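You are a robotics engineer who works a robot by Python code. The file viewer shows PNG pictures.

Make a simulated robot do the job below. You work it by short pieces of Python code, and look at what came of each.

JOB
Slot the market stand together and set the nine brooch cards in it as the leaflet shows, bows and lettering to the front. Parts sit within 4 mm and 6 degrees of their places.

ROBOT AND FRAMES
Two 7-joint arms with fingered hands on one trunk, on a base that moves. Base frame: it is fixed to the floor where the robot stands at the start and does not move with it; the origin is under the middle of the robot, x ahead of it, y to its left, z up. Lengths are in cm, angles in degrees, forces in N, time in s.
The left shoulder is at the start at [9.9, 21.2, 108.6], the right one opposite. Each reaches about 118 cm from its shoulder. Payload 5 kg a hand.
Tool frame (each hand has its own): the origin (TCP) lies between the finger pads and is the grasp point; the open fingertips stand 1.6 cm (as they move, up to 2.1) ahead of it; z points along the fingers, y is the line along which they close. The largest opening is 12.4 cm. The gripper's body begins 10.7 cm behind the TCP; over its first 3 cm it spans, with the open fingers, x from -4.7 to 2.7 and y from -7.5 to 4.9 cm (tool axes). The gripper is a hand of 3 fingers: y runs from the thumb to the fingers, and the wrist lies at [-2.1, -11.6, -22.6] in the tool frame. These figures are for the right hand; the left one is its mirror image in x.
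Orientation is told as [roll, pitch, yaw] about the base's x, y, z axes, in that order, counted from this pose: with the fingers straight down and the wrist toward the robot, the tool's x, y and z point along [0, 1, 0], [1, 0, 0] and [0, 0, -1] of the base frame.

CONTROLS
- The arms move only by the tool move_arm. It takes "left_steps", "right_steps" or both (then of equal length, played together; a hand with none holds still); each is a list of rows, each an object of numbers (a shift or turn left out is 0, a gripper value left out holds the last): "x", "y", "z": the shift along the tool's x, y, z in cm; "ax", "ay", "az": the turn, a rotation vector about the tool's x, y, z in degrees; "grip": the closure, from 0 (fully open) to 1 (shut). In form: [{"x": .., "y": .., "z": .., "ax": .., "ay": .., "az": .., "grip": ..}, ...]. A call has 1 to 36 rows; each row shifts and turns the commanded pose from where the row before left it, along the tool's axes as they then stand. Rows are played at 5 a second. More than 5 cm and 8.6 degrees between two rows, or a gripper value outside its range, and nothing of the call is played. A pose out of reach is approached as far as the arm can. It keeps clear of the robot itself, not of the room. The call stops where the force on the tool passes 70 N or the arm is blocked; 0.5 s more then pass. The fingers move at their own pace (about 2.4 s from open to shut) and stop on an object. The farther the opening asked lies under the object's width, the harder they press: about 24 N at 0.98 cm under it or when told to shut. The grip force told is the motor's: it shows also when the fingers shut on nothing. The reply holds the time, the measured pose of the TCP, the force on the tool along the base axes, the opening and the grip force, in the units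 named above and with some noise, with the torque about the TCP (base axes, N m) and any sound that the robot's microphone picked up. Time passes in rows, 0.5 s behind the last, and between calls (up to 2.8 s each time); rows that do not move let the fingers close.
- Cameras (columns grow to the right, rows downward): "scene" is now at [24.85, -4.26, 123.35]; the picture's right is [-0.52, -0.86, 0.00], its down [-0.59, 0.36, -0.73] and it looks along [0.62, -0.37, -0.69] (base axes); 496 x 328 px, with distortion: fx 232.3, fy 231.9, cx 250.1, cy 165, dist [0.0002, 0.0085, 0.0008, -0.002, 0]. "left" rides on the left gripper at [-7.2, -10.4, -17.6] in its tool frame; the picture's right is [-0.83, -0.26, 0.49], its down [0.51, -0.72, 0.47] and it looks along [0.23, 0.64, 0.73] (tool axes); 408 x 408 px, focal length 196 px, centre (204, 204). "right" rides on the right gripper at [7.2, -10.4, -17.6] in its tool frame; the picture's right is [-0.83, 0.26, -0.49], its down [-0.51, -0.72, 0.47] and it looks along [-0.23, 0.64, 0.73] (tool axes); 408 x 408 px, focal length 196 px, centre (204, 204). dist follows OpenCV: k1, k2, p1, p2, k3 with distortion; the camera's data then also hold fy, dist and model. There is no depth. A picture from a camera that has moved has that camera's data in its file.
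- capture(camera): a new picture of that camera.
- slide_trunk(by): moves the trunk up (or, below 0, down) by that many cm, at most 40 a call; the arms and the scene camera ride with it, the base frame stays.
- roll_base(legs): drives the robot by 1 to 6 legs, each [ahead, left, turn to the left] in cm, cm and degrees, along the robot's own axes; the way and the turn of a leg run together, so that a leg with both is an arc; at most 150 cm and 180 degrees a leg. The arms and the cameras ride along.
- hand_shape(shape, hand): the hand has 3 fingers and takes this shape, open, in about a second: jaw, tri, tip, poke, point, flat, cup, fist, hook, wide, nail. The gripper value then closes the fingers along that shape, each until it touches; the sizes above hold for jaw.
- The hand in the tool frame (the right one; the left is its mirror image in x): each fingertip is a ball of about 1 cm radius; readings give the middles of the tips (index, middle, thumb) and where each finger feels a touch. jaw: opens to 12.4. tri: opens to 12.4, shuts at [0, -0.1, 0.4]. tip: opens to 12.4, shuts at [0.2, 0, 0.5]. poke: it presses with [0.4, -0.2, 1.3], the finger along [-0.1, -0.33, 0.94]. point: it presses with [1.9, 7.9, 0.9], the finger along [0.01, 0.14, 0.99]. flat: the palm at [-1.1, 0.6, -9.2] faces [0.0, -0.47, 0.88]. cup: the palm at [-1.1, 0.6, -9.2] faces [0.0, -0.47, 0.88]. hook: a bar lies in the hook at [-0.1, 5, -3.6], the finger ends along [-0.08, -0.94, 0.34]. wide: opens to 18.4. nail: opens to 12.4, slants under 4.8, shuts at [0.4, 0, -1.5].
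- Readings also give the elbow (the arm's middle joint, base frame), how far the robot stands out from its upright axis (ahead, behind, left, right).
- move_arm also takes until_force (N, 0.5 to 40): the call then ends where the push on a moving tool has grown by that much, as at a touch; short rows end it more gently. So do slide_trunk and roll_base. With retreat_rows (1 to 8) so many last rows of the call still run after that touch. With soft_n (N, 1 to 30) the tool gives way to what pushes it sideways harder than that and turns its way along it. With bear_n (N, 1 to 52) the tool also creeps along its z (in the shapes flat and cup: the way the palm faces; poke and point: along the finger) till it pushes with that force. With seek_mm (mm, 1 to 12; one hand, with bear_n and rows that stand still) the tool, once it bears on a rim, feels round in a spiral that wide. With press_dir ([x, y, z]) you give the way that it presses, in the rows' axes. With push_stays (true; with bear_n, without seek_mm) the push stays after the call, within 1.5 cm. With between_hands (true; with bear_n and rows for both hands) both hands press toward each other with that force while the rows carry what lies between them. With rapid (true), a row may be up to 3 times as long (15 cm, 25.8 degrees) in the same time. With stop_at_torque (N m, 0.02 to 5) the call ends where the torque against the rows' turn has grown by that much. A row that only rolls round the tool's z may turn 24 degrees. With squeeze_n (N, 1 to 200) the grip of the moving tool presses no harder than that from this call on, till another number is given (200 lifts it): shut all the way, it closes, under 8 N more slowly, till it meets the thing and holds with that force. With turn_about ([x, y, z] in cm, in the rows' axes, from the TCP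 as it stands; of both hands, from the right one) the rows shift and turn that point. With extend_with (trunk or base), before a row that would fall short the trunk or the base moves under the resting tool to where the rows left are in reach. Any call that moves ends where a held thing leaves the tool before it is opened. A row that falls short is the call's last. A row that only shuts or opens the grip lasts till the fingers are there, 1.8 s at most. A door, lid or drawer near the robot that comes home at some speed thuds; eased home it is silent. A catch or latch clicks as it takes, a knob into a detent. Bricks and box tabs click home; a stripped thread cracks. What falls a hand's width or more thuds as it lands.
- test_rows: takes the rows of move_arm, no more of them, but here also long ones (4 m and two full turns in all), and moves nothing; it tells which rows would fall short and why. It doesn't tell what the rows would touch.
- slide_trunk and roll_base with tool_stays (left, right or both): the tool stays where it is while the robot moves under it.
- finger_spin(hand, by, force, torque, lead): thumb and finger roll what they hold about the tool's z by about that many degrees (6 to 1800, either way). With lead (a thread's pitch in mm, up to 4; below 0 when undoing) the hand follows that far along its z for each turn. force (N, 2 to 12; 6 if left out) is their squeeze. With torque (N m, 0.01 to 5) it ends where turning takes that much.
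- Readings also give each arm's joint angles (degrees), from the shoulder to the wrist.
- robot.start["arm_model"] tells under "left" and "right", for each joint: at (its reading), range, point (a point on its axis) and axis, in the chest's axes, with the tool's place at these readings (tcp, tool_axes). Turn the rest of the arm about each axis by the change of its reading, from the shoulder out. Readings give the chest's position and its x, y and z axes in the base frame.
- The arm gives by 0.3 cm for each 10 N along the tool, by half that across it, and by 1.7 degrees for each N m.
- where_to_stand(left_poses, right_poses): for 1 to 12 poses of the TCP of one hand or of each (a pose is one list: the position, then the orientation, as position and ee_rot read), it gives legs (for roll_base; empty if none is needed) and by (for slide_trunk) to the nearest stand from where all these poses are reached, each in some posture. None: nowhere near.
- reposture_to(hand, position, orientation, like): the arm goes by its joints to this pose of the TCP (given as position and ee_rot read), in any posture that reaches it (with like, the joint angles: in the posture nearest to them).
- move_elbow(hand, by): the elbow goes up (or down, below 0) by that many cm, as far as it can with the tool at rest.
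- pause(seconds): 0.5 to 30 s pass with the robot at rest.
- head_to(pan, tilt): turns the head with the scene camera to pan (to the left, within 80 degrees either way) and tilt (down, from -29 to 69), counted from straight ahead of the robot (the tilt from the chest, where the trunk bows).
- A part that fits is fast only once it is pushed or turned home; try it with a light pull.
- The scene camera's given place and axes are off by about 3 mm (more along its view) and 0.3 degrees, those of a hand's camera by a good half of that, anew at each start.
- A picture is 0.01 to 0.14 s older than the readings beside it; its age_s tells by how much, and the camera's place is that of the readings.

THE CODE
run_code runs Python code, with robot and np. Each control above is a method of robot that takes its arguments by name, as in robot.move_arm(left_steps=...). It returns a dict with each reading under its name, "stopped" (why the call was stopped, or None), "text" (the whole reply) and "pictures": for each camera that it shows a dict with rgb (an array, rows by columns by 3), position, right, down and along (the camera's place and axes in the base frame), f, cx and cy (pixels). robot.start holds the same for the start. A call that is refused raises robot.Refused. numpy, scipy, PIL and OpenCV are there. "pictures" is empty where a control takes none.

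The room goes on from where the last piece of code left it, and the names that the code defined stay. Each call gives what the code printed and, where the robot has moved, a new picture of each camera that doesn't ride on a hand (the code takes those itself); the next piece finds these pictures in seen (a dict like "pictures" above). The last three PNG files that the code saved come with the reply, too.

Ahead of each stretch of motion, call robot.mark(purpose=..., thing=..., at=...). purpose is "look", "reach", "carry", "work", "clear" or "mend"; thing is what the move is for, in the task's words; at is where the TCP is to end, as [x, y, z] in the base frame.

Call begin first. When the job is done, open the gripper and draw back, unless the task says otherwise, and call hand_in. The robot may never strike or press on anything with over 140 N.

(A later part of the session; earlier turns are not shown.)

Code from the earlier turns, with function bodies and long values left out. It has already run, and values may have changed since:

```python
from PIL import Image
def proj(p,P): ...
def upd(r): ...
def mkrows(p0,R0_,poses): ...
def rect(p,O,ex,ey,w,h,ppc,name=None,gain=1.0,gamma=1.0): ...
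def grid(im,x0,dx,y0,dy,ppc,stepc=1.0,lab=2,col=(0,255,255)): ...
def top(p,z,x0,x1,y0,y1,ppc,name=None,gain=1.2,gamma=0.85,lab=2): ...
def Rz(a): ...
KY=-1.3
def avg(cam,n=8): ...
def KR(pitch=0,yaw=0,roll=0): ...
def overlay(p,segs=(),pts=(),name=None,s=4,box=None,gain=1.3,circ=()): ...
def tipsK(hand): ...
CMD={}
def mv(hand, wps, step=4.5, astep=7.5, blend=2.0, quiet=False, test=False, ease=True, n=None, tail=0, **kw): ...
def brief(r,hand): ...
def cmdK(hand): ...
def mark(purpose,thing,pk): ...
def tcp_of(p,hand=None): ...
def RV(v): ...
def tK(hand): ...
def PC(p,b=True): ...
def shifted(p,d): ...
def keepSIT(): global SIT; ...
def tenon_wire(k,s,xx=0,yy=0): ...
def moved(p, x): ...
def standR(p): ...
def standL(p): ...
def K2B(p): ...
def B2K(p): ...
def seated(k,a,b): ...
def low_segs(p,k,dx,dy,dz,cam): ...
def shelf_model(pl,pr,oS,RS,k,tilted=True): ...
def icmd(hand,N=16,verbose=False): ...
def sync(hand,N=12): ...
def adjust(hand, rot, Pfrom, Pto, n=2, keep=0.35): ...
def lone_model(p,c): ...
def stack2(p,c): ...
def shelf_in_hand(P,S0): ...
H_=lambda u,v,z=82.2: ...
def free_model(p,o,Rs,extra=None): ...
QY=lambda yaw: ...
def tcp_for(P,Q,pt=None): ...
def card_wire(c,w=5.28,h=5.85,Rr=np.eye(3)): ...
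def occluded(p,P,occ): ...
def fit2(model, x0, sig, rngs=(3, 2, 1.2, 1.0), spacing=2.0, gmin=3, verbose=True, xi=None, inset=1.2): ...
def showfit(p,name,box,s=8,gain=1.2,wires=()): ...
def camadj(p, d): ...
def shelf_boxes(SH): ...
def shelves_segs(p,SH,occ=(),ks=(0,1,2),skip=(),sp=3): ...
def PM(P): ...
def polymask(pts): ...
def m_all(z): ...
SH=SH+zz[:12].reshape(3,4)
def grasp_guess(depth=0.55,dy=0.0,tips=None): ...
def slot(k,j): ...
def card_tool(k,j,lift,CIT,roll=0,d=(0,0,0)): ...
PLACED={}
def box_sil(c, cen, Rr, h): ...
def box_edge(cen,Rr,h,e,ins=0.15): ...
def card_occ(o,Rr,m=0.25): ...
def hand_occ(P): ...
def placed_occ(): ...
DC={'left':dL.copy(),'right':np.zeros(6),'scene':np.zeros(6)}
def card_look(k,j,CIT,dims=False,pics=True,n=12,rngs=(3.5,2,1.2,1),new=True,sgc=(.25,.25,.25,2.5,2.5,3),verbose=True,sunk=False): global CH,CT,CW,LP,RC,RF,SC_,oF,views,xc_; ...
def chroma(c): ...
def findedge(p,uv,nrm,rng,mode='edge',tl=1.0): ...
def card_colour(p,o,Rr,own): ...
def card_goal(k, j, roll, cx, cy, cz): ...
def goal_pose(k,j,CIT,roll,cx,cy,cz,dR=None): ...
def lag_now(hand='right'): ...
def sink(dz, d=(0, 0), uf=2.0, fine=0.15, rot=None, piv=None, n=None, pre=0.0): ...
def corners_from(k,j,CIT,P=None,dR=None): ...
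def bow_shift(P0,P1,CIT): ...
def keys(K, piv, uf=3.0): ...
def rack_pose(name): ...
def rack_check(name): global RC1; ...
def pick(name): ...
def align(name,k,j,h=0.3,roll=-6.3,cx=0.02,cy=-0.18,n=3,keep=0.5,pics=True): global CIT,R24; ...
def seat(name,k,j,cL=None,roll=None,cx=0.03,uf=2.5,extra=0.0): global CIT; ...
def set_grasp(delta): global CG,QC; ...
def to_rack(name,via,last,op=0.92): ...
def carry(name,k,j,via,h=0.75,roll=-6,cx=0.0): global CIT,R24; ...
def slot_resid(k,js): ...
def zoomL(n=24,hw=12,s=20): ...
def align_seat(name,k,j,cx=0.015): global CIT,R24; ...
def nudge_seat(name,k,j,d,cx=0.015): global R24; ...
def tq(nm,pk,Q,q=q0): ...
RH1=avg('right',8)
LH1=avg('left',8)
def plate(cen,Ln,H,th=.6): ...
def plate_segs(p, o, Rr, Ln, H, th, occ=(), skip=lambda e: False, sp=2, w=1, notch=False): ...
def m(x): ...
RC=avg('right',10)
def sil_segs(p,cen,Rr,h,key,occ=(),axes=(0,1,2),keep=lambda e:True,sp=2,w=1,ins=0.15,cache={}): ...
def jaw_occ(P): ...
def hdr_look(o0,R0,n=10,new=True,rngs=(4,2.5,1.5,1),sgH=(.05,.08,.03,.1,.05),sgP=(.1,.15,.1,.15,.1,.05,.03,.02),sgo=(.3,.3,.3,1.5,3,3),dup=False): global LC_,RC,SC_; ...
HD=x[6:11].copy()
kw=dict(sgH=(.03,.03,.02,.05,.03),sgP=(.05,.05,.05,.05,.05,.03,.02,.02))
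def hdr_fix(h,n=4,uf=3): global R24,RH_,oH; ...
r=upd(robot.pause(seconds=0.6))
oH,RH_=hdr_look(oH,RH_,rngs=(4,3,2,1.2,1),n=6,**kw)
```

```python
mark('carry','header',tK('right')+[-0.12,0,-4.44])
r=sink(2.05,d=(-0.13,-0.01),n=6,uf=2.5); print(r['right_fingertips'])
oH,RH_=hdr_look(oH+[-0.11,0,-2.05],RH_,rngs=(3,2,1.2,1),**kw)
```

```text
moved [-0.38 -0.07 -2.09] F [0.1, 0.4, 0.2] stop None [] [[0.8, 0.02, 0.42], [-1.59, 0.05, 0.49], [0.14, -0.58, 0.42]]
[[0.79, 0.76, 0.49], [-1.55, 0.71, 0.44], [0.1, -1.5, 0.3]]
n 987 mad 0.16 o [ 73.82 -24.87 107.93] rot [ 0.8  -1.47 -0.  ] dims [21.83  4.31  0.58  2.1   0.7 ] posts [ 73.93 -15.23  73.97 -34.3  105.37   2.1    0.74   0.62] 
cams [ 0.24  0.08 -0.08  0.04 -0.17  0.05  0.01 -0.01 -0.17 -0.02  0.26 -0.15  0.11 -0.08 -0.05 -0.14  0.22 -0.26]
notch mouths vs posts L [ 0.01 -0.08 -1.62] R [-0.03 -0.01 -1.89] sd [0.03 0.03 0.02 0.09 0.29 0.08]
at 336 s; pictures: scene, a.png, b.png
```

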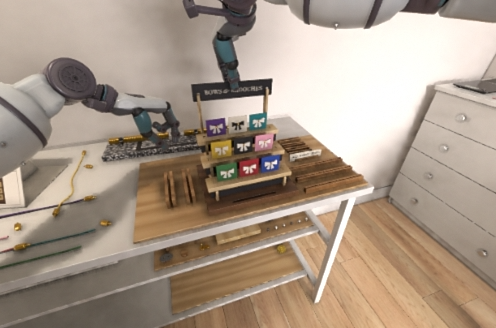

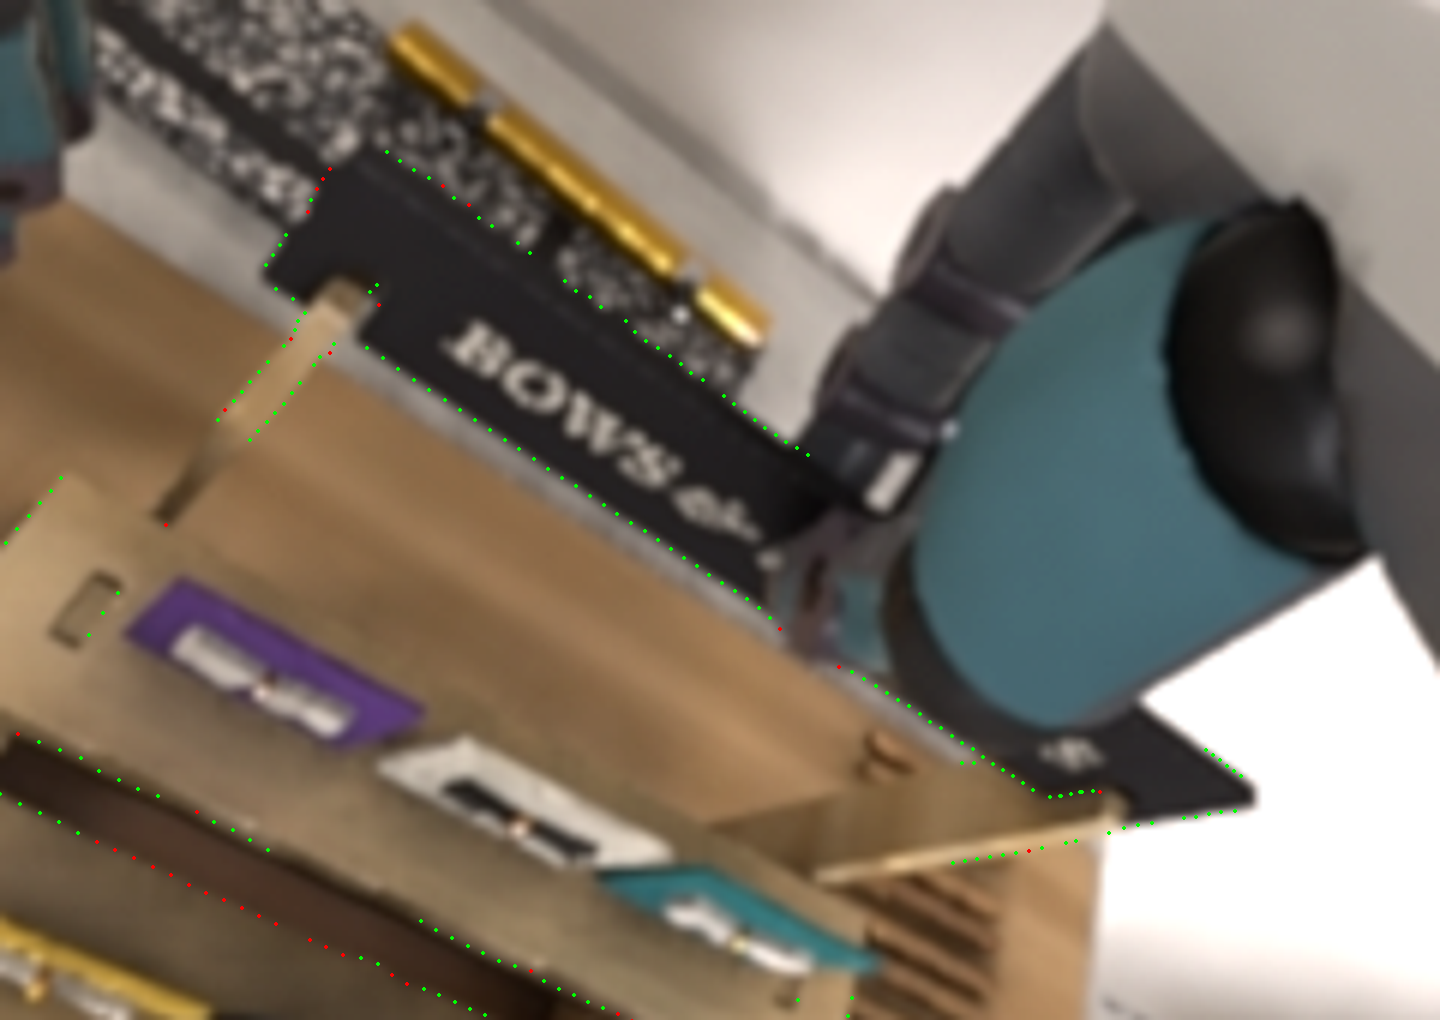

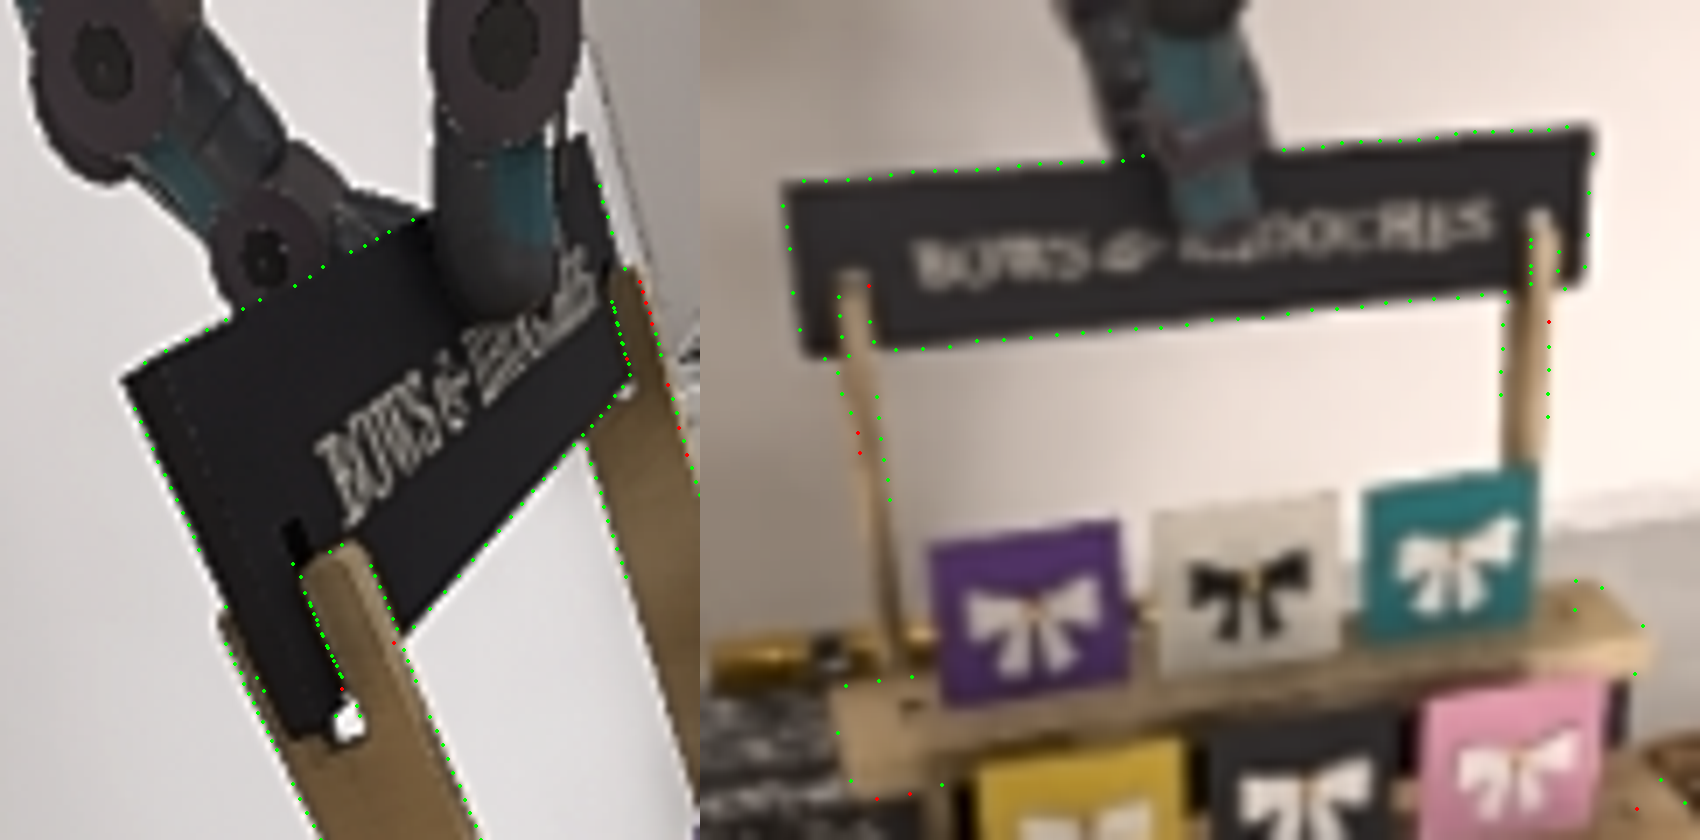

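```python
def keys3(K,piv,uf=3.0,**k_):
    # rows of (rotvec, shift), cumulative, turning about piv
    c0,Qc=cmdK('right'); p0,Q0=CMD['right']; piv=np.array(piv); ps_=[(K2B(piv+RV(np.array(w,float))@(c0-piv)+np.array(d)),Rz(KY)@RV(np.array(w,float))@Rz(-KY)@Qc) for w,d in K]
    z0=tK('right'); r=upd(robot.move_arm(right_steps=mkrows(p0,Q0,ps_),until_force=uf,**k_)); CMD['right']=ps_[-1] if not r['stopped'] else icmd('right',12)
    print('moved',(tK('right')-z0).round(2),'F',r['right_wrist_force'],'stop',r['stopped'] and r['stopped'][:20],'of',len(K),[l for l in r['text'].split('\n') if 'sound' in l.lower() or 'click' in l.lower()],r.get('right_touch'),r['time_s']); return r
w=np.array([-0.8,1.2,0]); piv=oH+RH_@[0,0,-HD[1]]
K=[(w*.6,(0.01,0.025,-0.06)),(w,(0.02,0.04,-0.16))]+[(w,(0.02,0.04,-z)) for z in (.32,.5,.7,1.0,1.35,1.7,2.0,2.25,2.42,2.56)]
r=keys3(K,piv,3.0)
oH,RH_=hdr_look(np.array([73.93,-24.77,oH[2]+(r['right_position'][2]-RC['position'][2]+ (RC['position'][2]-tcp_of(RC)[0][2]))]),np.eye(3),rngs=(3,2,1.2,1),**kw)
```

```text
moved [ 0.24  0.26 -2.54] F [-1.2, 0.6, -0.8] stop None of 12 [] [[0.87, 0.11, 0.49], [-1.57, -0.03, 0.5], [0.06, -0.62, 0.35]] 339.1
n 954 mad 0.17 o [ 74.   -24.77 105.33] rot [-0.08  0.71  0.1 ] dims [21.86  4.3   0.63  2.1   0.67] posts [ 73.9  -15.29  74.   -34.31 105.37   2.1    0.73   0.64] 
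cams [ 0.09 -0.06 -0.06 -0.09 -0.03  0.02 -0.02 -0.02 -0.17 -0.09  0.25 -0.14  0.14 -0.07 -0.08 -0.14  0.28 -0.25]
notch mouths vs posts L [ 0.03  0.01 -4.36] R [-0.04  0.04 -4.33] sd [0.03 0.02 0.03 0.12 0.33 0.1 ]
at 339 s; pictures: scene, a.png, b.png
```

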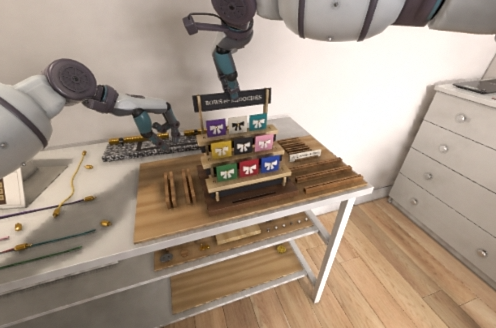

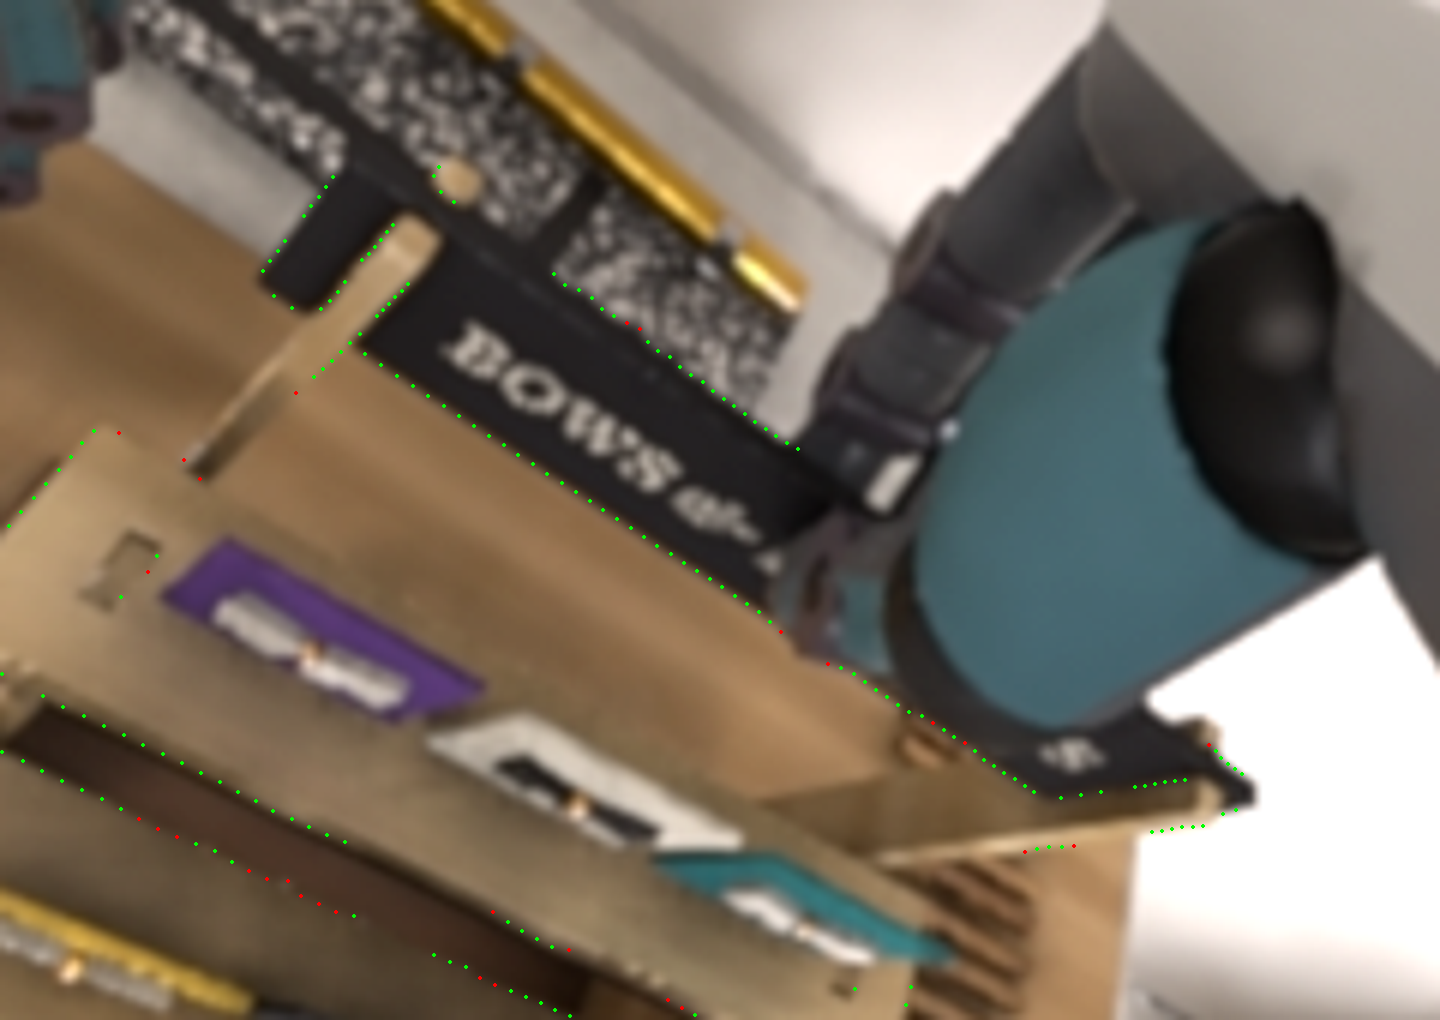

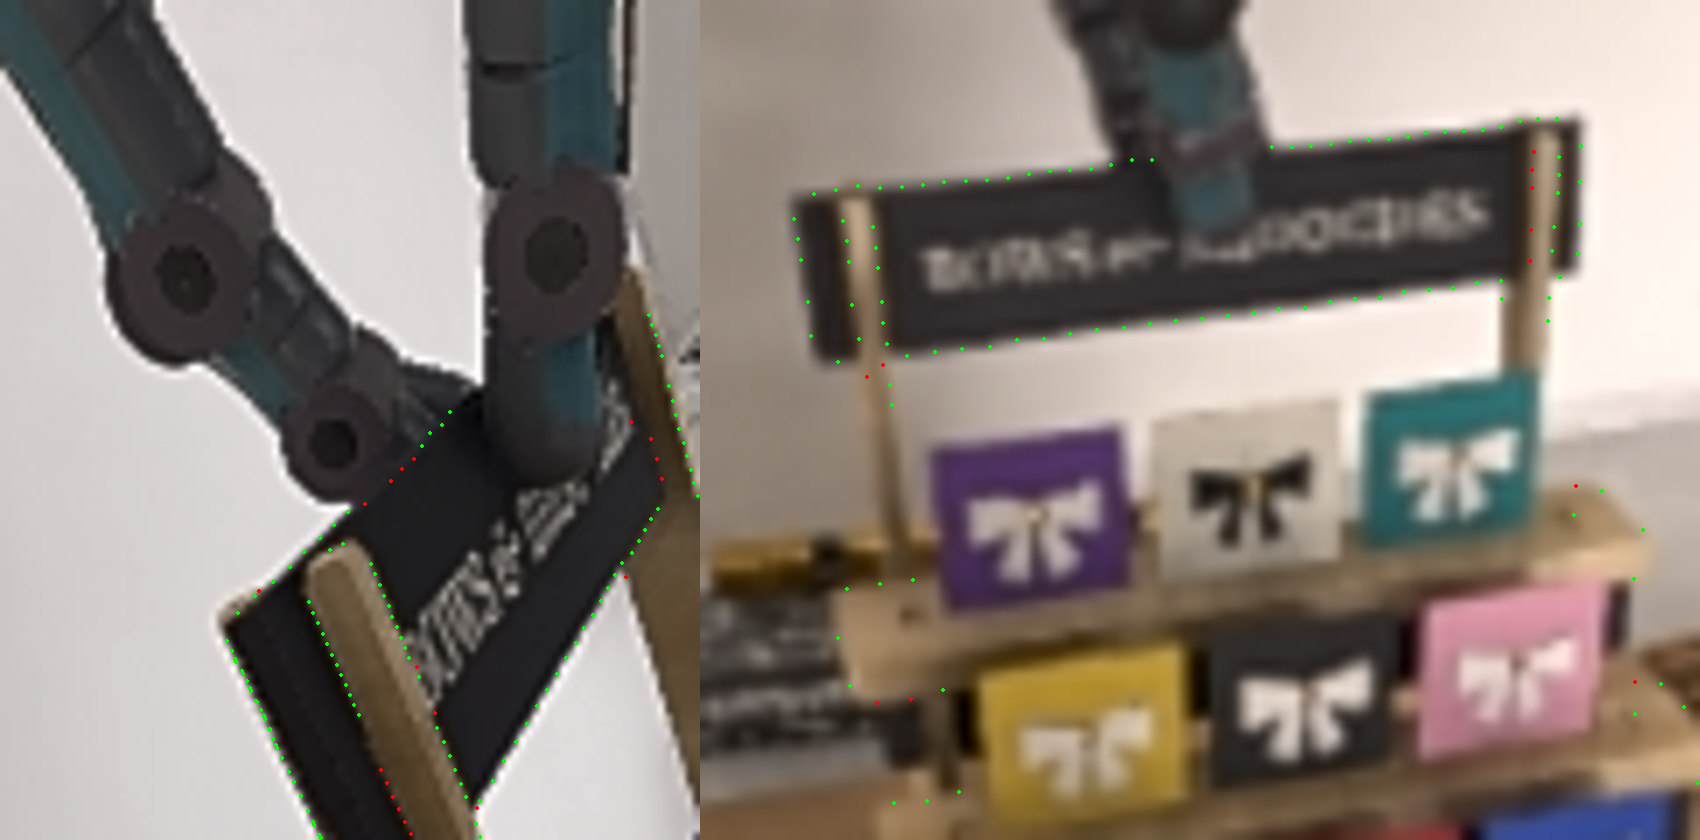

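```python
mark('clear','header',tK('right')+[0,0,3])
r=upd(robot.move_arm(right_steps=[{'grip':0.86}])); print('touch after opening',r.get('right_touch'),r['right_wrist_force']); sync('right'); c0,Qc=cmdK('right')
QS=KR(-18,93,0); SG=np.array([70.6,-48.42,83.66]); HS=SG+[-0.6,0,4.5]
mark('reach','name strip',HS)
wps=[(c0+[0,0,3.2],Qc),((70,-36,109),KR(-9,25,-6)),((68,-47,102),KR(-15,65,-2)),(HS+[-0.5,0,3],QS),(HS,QS)]
t=mv('right',wps,step=3.6,astep=7.5,blend=3,test=True); assert 'every row' in t
r=mv('right',wps,step=3.6,astep=7.5,blend=3); print(r['right_joint angles'])
r=upd(robot.hand_shape(shape='tip',hand='right')); brief(r,'right'); print(r['right_fingertips']); sync('right')
RS1=avg('right',8); SS1=avg('scene',8); LS1=avg('left',8)
W=plate(SG,11.9,2.45); T=tipsK('right'); print([t.round(2) for t in T])
Image.fromarray(overlay(PC(RS1,False),W,s=3.5,circ=[(t,.87) for t in T])).save('a.png')
Image.fromarray(overlay(PC(SS1,False),W,s=7,box=(180,75,380,215),gain=1.0,circ=[(t,.87) for t in T])).save('b.png')
```

```text
touch after opening None [0.3, -0.8, -0.5]
16 every row is in reach
right fingertips at the last pose, as now bent (base frame): [[69.0, -46.7, 87.4], [71.3, -46.7, 88.1], [69.8, -50.6, 87.8]]
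right K [ 70.05 -48.52  88.18] rot [-18.1, 1.0, 91.4] F [-0.2, 0.2, -0.1] M [-0.03, 0.02, 0.01] gap 1.81 gf 0.1 t 344.2 stop None []
[-47.2, 115.3, 83.0, 79.3, 127.1, -67.5, -90.2]
right K [ 70.03 -48.54  88.17] rot [-18.1, 1.0, 91.4] F [-0.2, 0.0, -0.3] M [0.03, -0.02, 0.02] gap 12.12 gf 0.2 t 345.1 stop None []
[[0.06, 6.94, 0.34], [-1.37, -0.33, -5.52], [0.02, -7.1, 0.34]]
[array([ 69.75, -41.61,  87.71]), array([ 69.63, -48.79,  93.85]), array([ 70.45, -55.63,  87.96])]
at 345 s; pictures: scene, a.png, b.png
```

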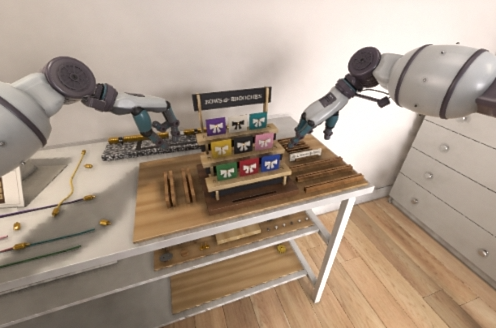

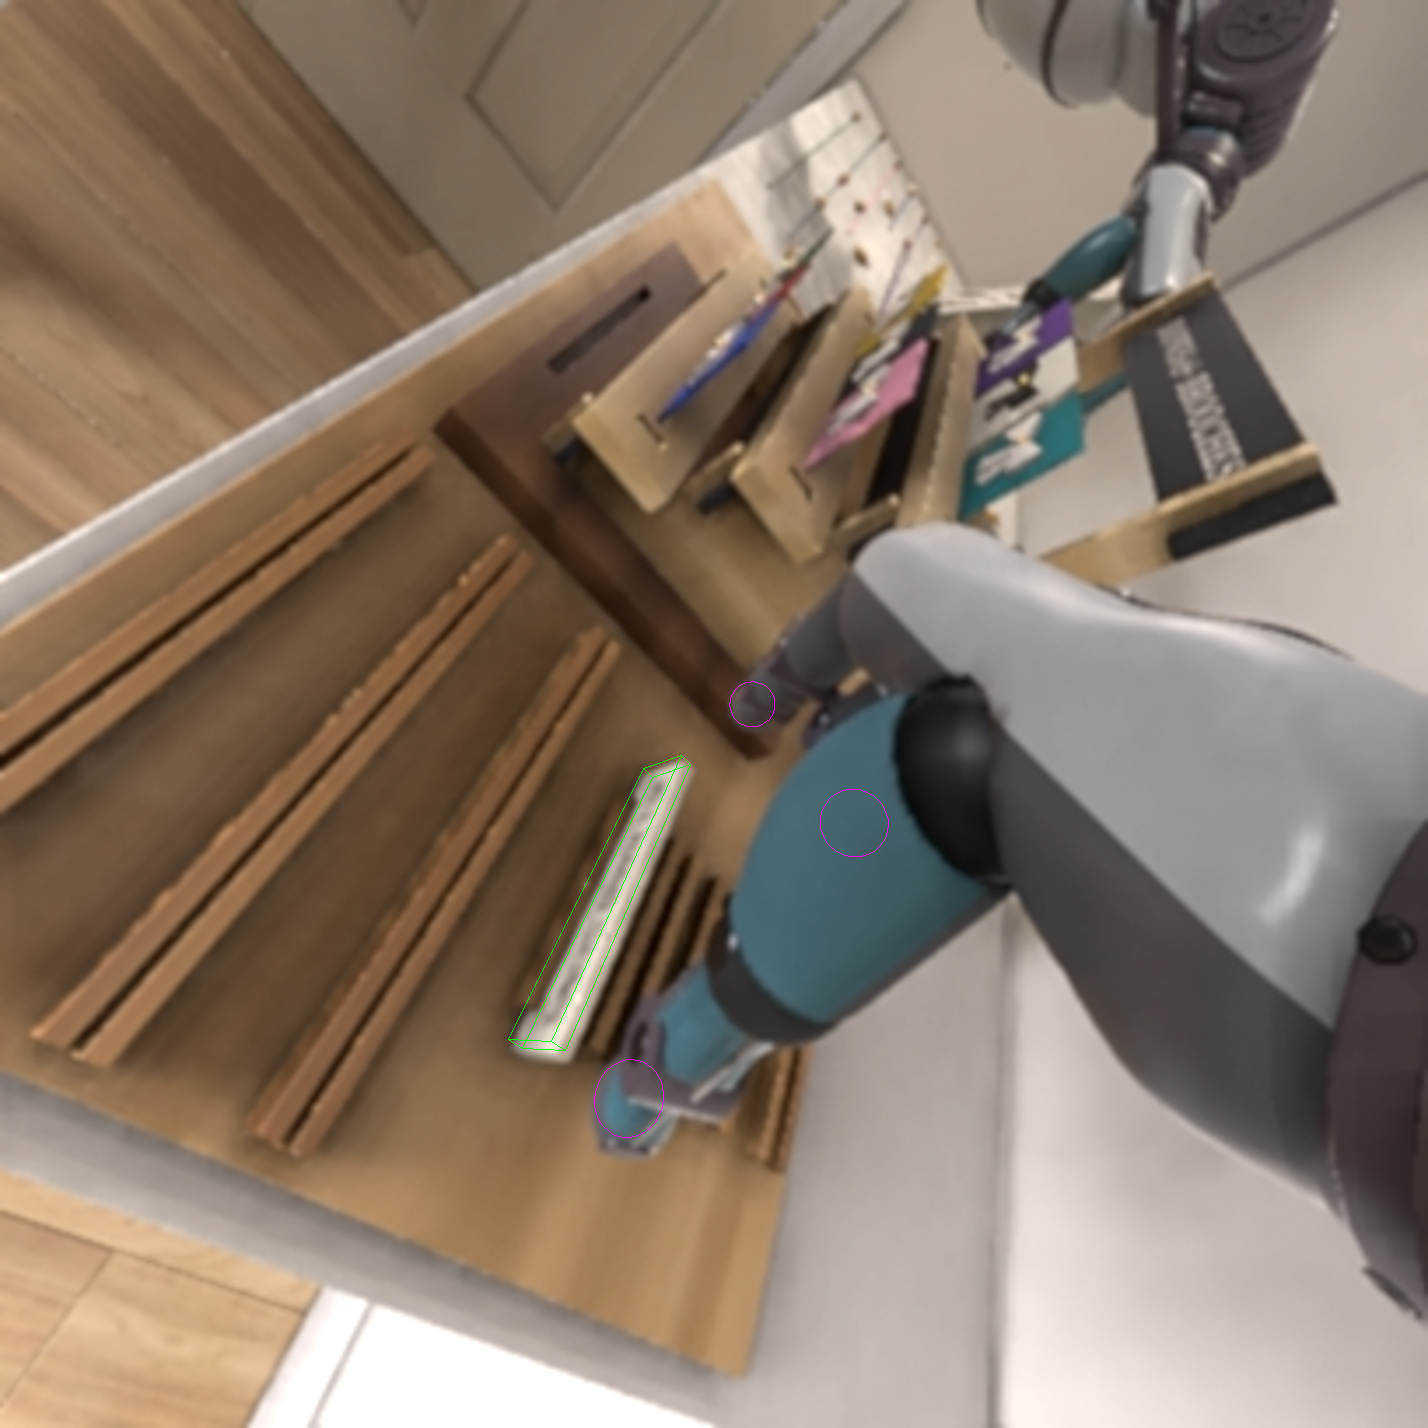

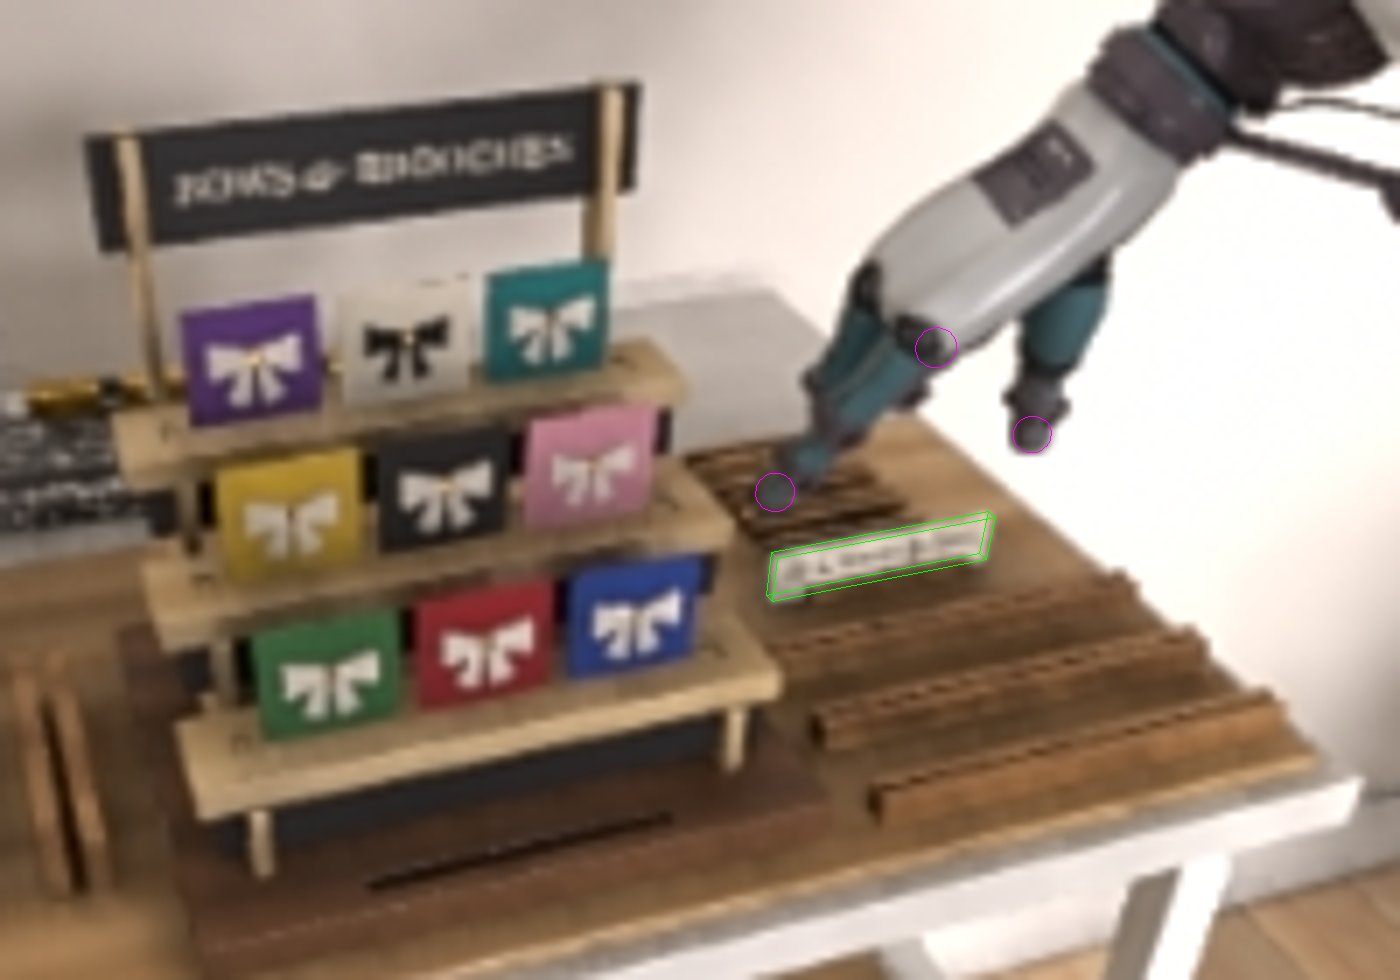

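```python
ps=PC(SS1,False); t,Q=tcp_of(RS1); tk=B2K(t); QK=Rz(-KY)@Q
def toolplane(p,x,y0,y1,z0,z1,ppc,gain=1.3):
    im=rect(p,tk+QK@np.array([x,y1,z0]),-QK[:,1],QK[:,2],y1-y0,z1-z0,ppc,None,gain,0.8); return grid(im,y1,-1,z0,1,ppc,lab=2)
Image.fromarray(toolplane(camadj(ps,DC['scene_last']),0.05,-10,10,-9,3,65)).save('a.png')
# strip length from the two close views
p1=PC(RH1,False); p2=PC(RS1,False); sil_segs.E={}
rack=[('box',np.array([70.62,-48.3,81.55]),np.eye(3),np.array([1.0,4.2,0.5]))]
def m(x):
    o=SG+x[:3]; Rr=RV(x[3:6]); Ln,H,th=x[6:9]; h=np.array([th/2,Ln/2,H/2]); cen=o+Rr@[0,0,-H/2]; S=[]
    a=shifted(p1,x[9:12]); b=camadj(p2,x[12:18]); c=camadj(ps,x[18:24])
    for nm,p in (('a',a),('b',b),('c',c)): S+=sil_segs(p,cen,Rr,h,nm,occ=rack,ins=.08,keep=lambda e:not(nm=='a' and e[0]==2 and e[2]*e[4]!=0 and (e[4]==1 if e[3]==1 else e[2]==1)) )
    S.append(dict(p=a,A=o+Rr@[-th/2+.05,Ln/2,0],B=o+Rr@[th/2-.05,Ln/2,0],sp=1))
    S+=shelves_segs(c,SH,placed_occ(),skip=list(PLACED.values()))+shelves_segs(b,SH,placed_occ(),ks=(0,1),skip=list(PLACED.values()))
    return S
x=fit2(m,np.r_[np.zeros(6),11.9,2.45,.6,0.12,0,-.05,0.12,0,-.05,0,0,0,DC['scene_last']],np.r_[.3,.3,.2,.3,1.5,1,.3,.2,.03,[.12]*3,[.15]*3,[.2]*3,[.1]*3,[.15]*3],rngs=(3,2,1.2,1)); print(fit2.sd.round(2)); XS=x
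A=showfit(p1,None,(50,325,190,400),s=7,gain=1.0); B=showfit(p2,None,(120,195,260,320),s=7,gain=1.0)
Image.fromarray(np.vstack([A,B])).save('b.png')
```

```text
n 316 mad 0.12 x [ 0.11  0.01 -0.02 -0.14  0.36 -0.03 11.98  2.6   0.63 -0.08  0.09 -0.02 -0.04  0.17 -0.08  0.03  0.05 -0.25  0.16 -0.07 -0.03 -0.24  0.16 -0.14]
[0.06 0.06 0.07 0.2  0.56 0.06 0.06 0.05 0.02 0.06 0.07 0.09 0.02 0.07 0.05 0.13 0.16 0.11 0.07 0.04 0.05 0.12 0.14 0.12]
at 345 s; pictures: a.png, b.png
```

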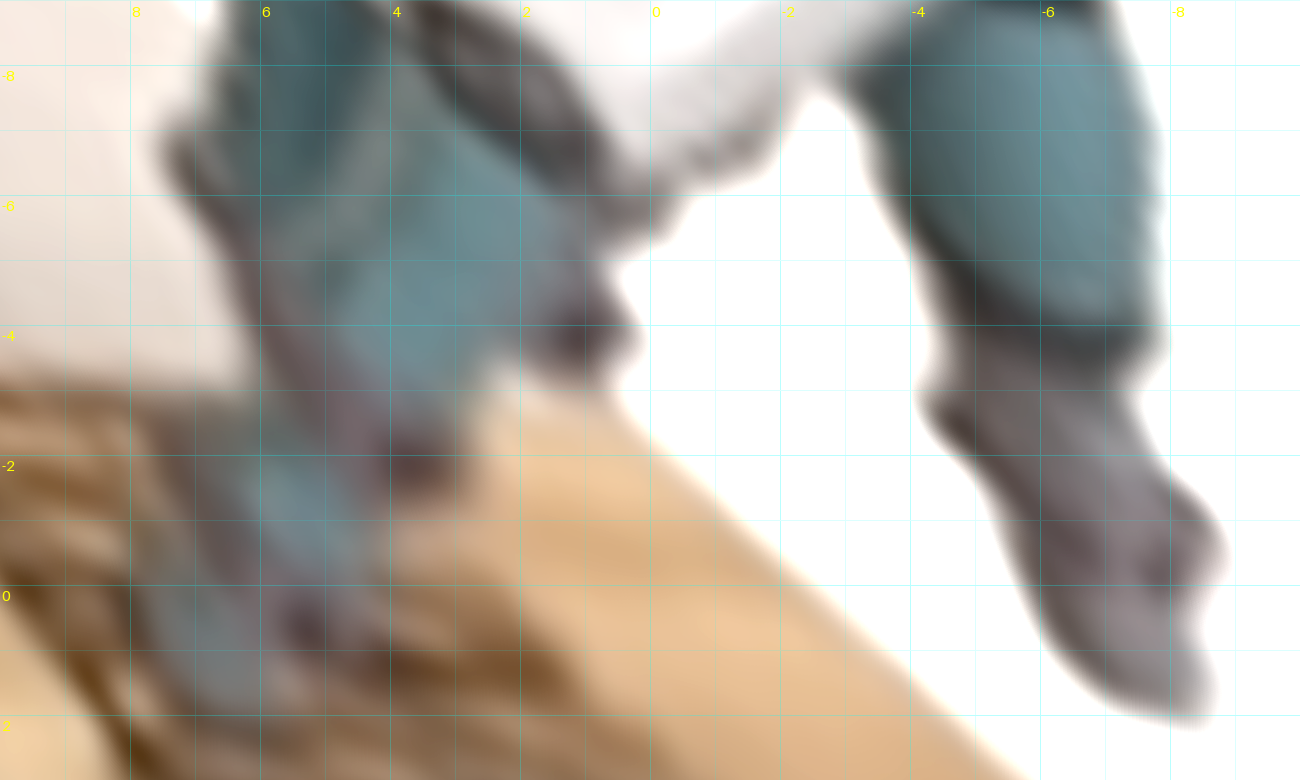

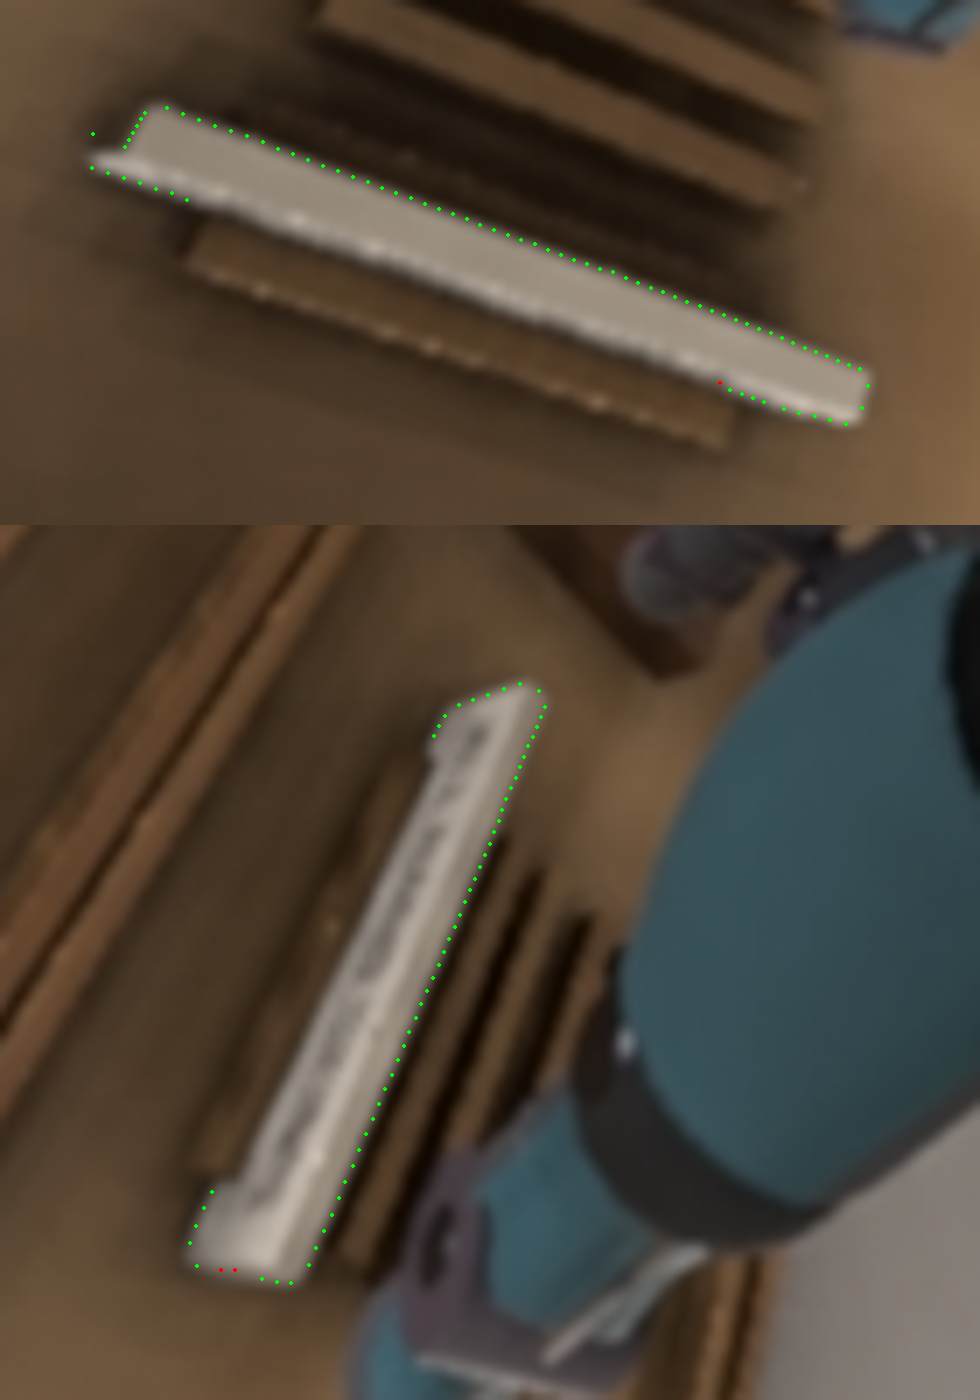

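```python
def tp_(P,p,x,y0,y1,z0,z1,ppc,gain=1.3):
    t,Q=tcp_of(P); tk=B2K(t); QK=Rz(-KY)@Q
    im=rect(p,tk+QK@np.array([x,y1,z0]),-QK[:,1],QK[:,2],y1-y0,z1-z0,ppc,None,gain,0.8); return grid(im,y1,-1,z0,1,ppc,lab=2)
t,Q=tcp_of(RH1); W_=lambda q:B2K(t+Q@np.array(q))
T=[W_(q) for q in ([0.9,7.1,0.4],[-1.6,7.2,0.5],[0,-7.2,0.2])]; T2=[W_(q) for q in ([0.81,7.01,0.43],[-1.43,6.78,0.47],[0.03,-7.09,0.3])]
A=overlay(PC(RH1,False),s=10,box=(190,150,260,225),circ=[(q,.87) for q in T[:2]],pts=T2,gain=1.4)
u=proj(PC(LH1,False),T[1])[0].astype(int); print(u)
B=overlay(PC(LH1,False),s=10,box=(u[0]-30,u[1]-50,u[0]+50,u[1]+25),circ=[(q,.87) for q in T],pts=T2,gain=1.4)
Image.fromarray(np.hstack([A,B])).save('a.png')
Image.fromarray(tp_(RH1,PC(LH1,False),-1.0,-10,10,-10,3,65)).save('b.png')
```

```text
[209 109]
at 345 s; pictures: a.png, b.png
```

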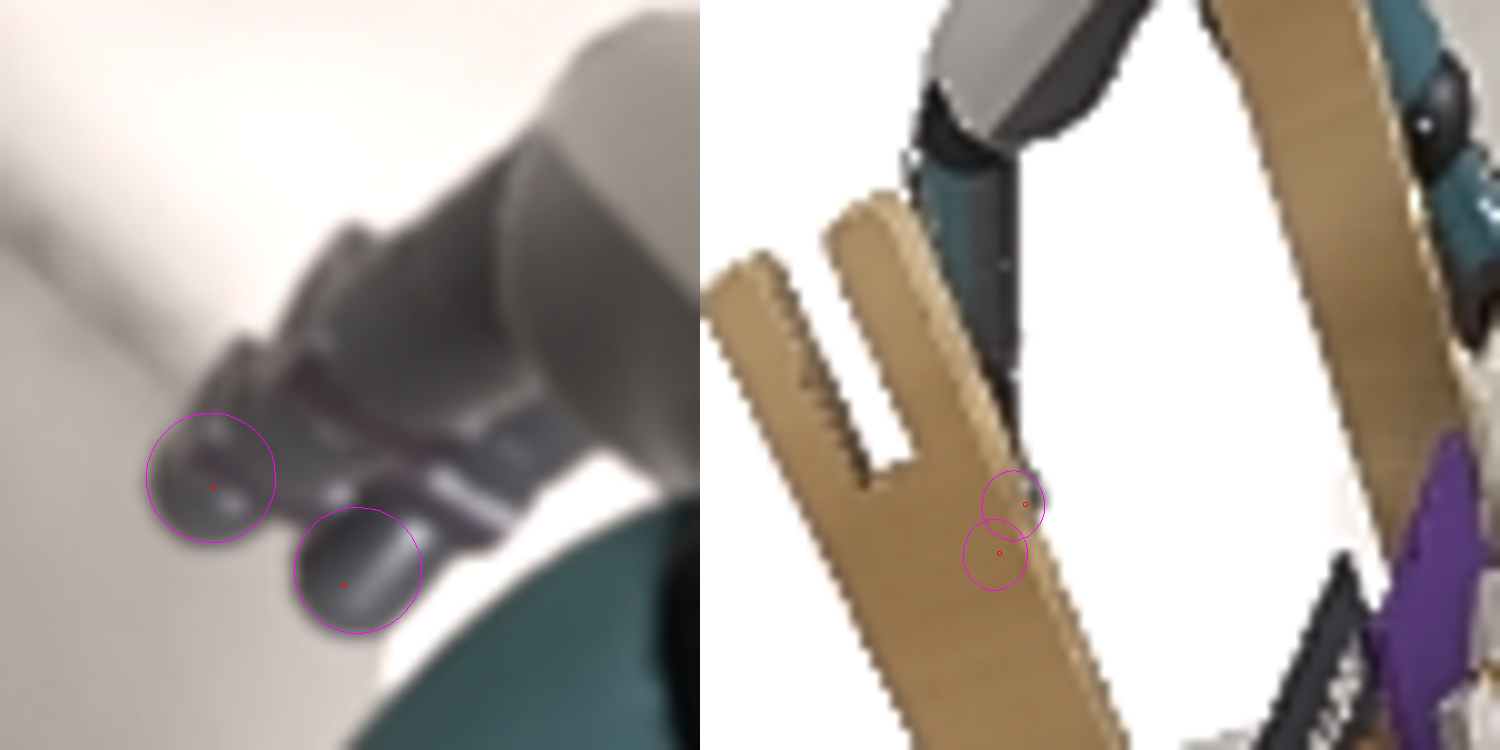

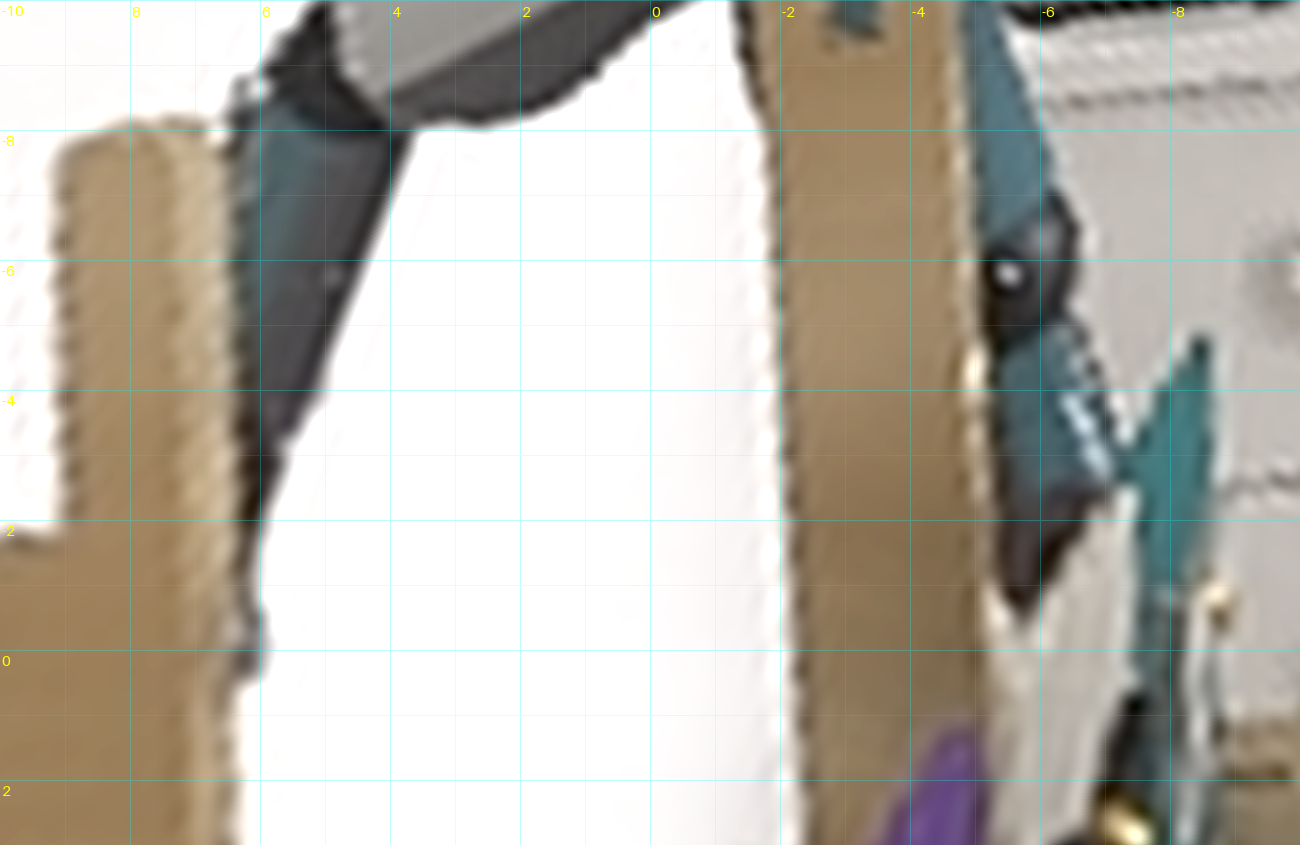

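```python
LS2=avg('left',16); pl=camadj(PC(LS2,False),DC['left_last']); p2=camadj(PC(RS1,False),XS[12:18]); psa=camadj(PC(avg('scene',16),False),XS[18:24])
A=np.vstack([top(p,82.77,53,58.5,-32.5,-17,70,gain=2.2,gamma=0.75,lab=1) for p in (pl,p2,psa)]); Image.fromarray(A).save('a.png')
Image.fromarray(np.hstack([rect(pl,(54.5,-30.7,83.5),(1,0,0),(0,0,-1),3,3.5,150,None,4,0.7),rect(p2,(54.5,-18.65,83.5),(1,0,0),(0,0,-1),3,3.5,150,None,3,0.7)])).save('b.png')
```

```text
at 345 s; pictures: a.png, b.png
```

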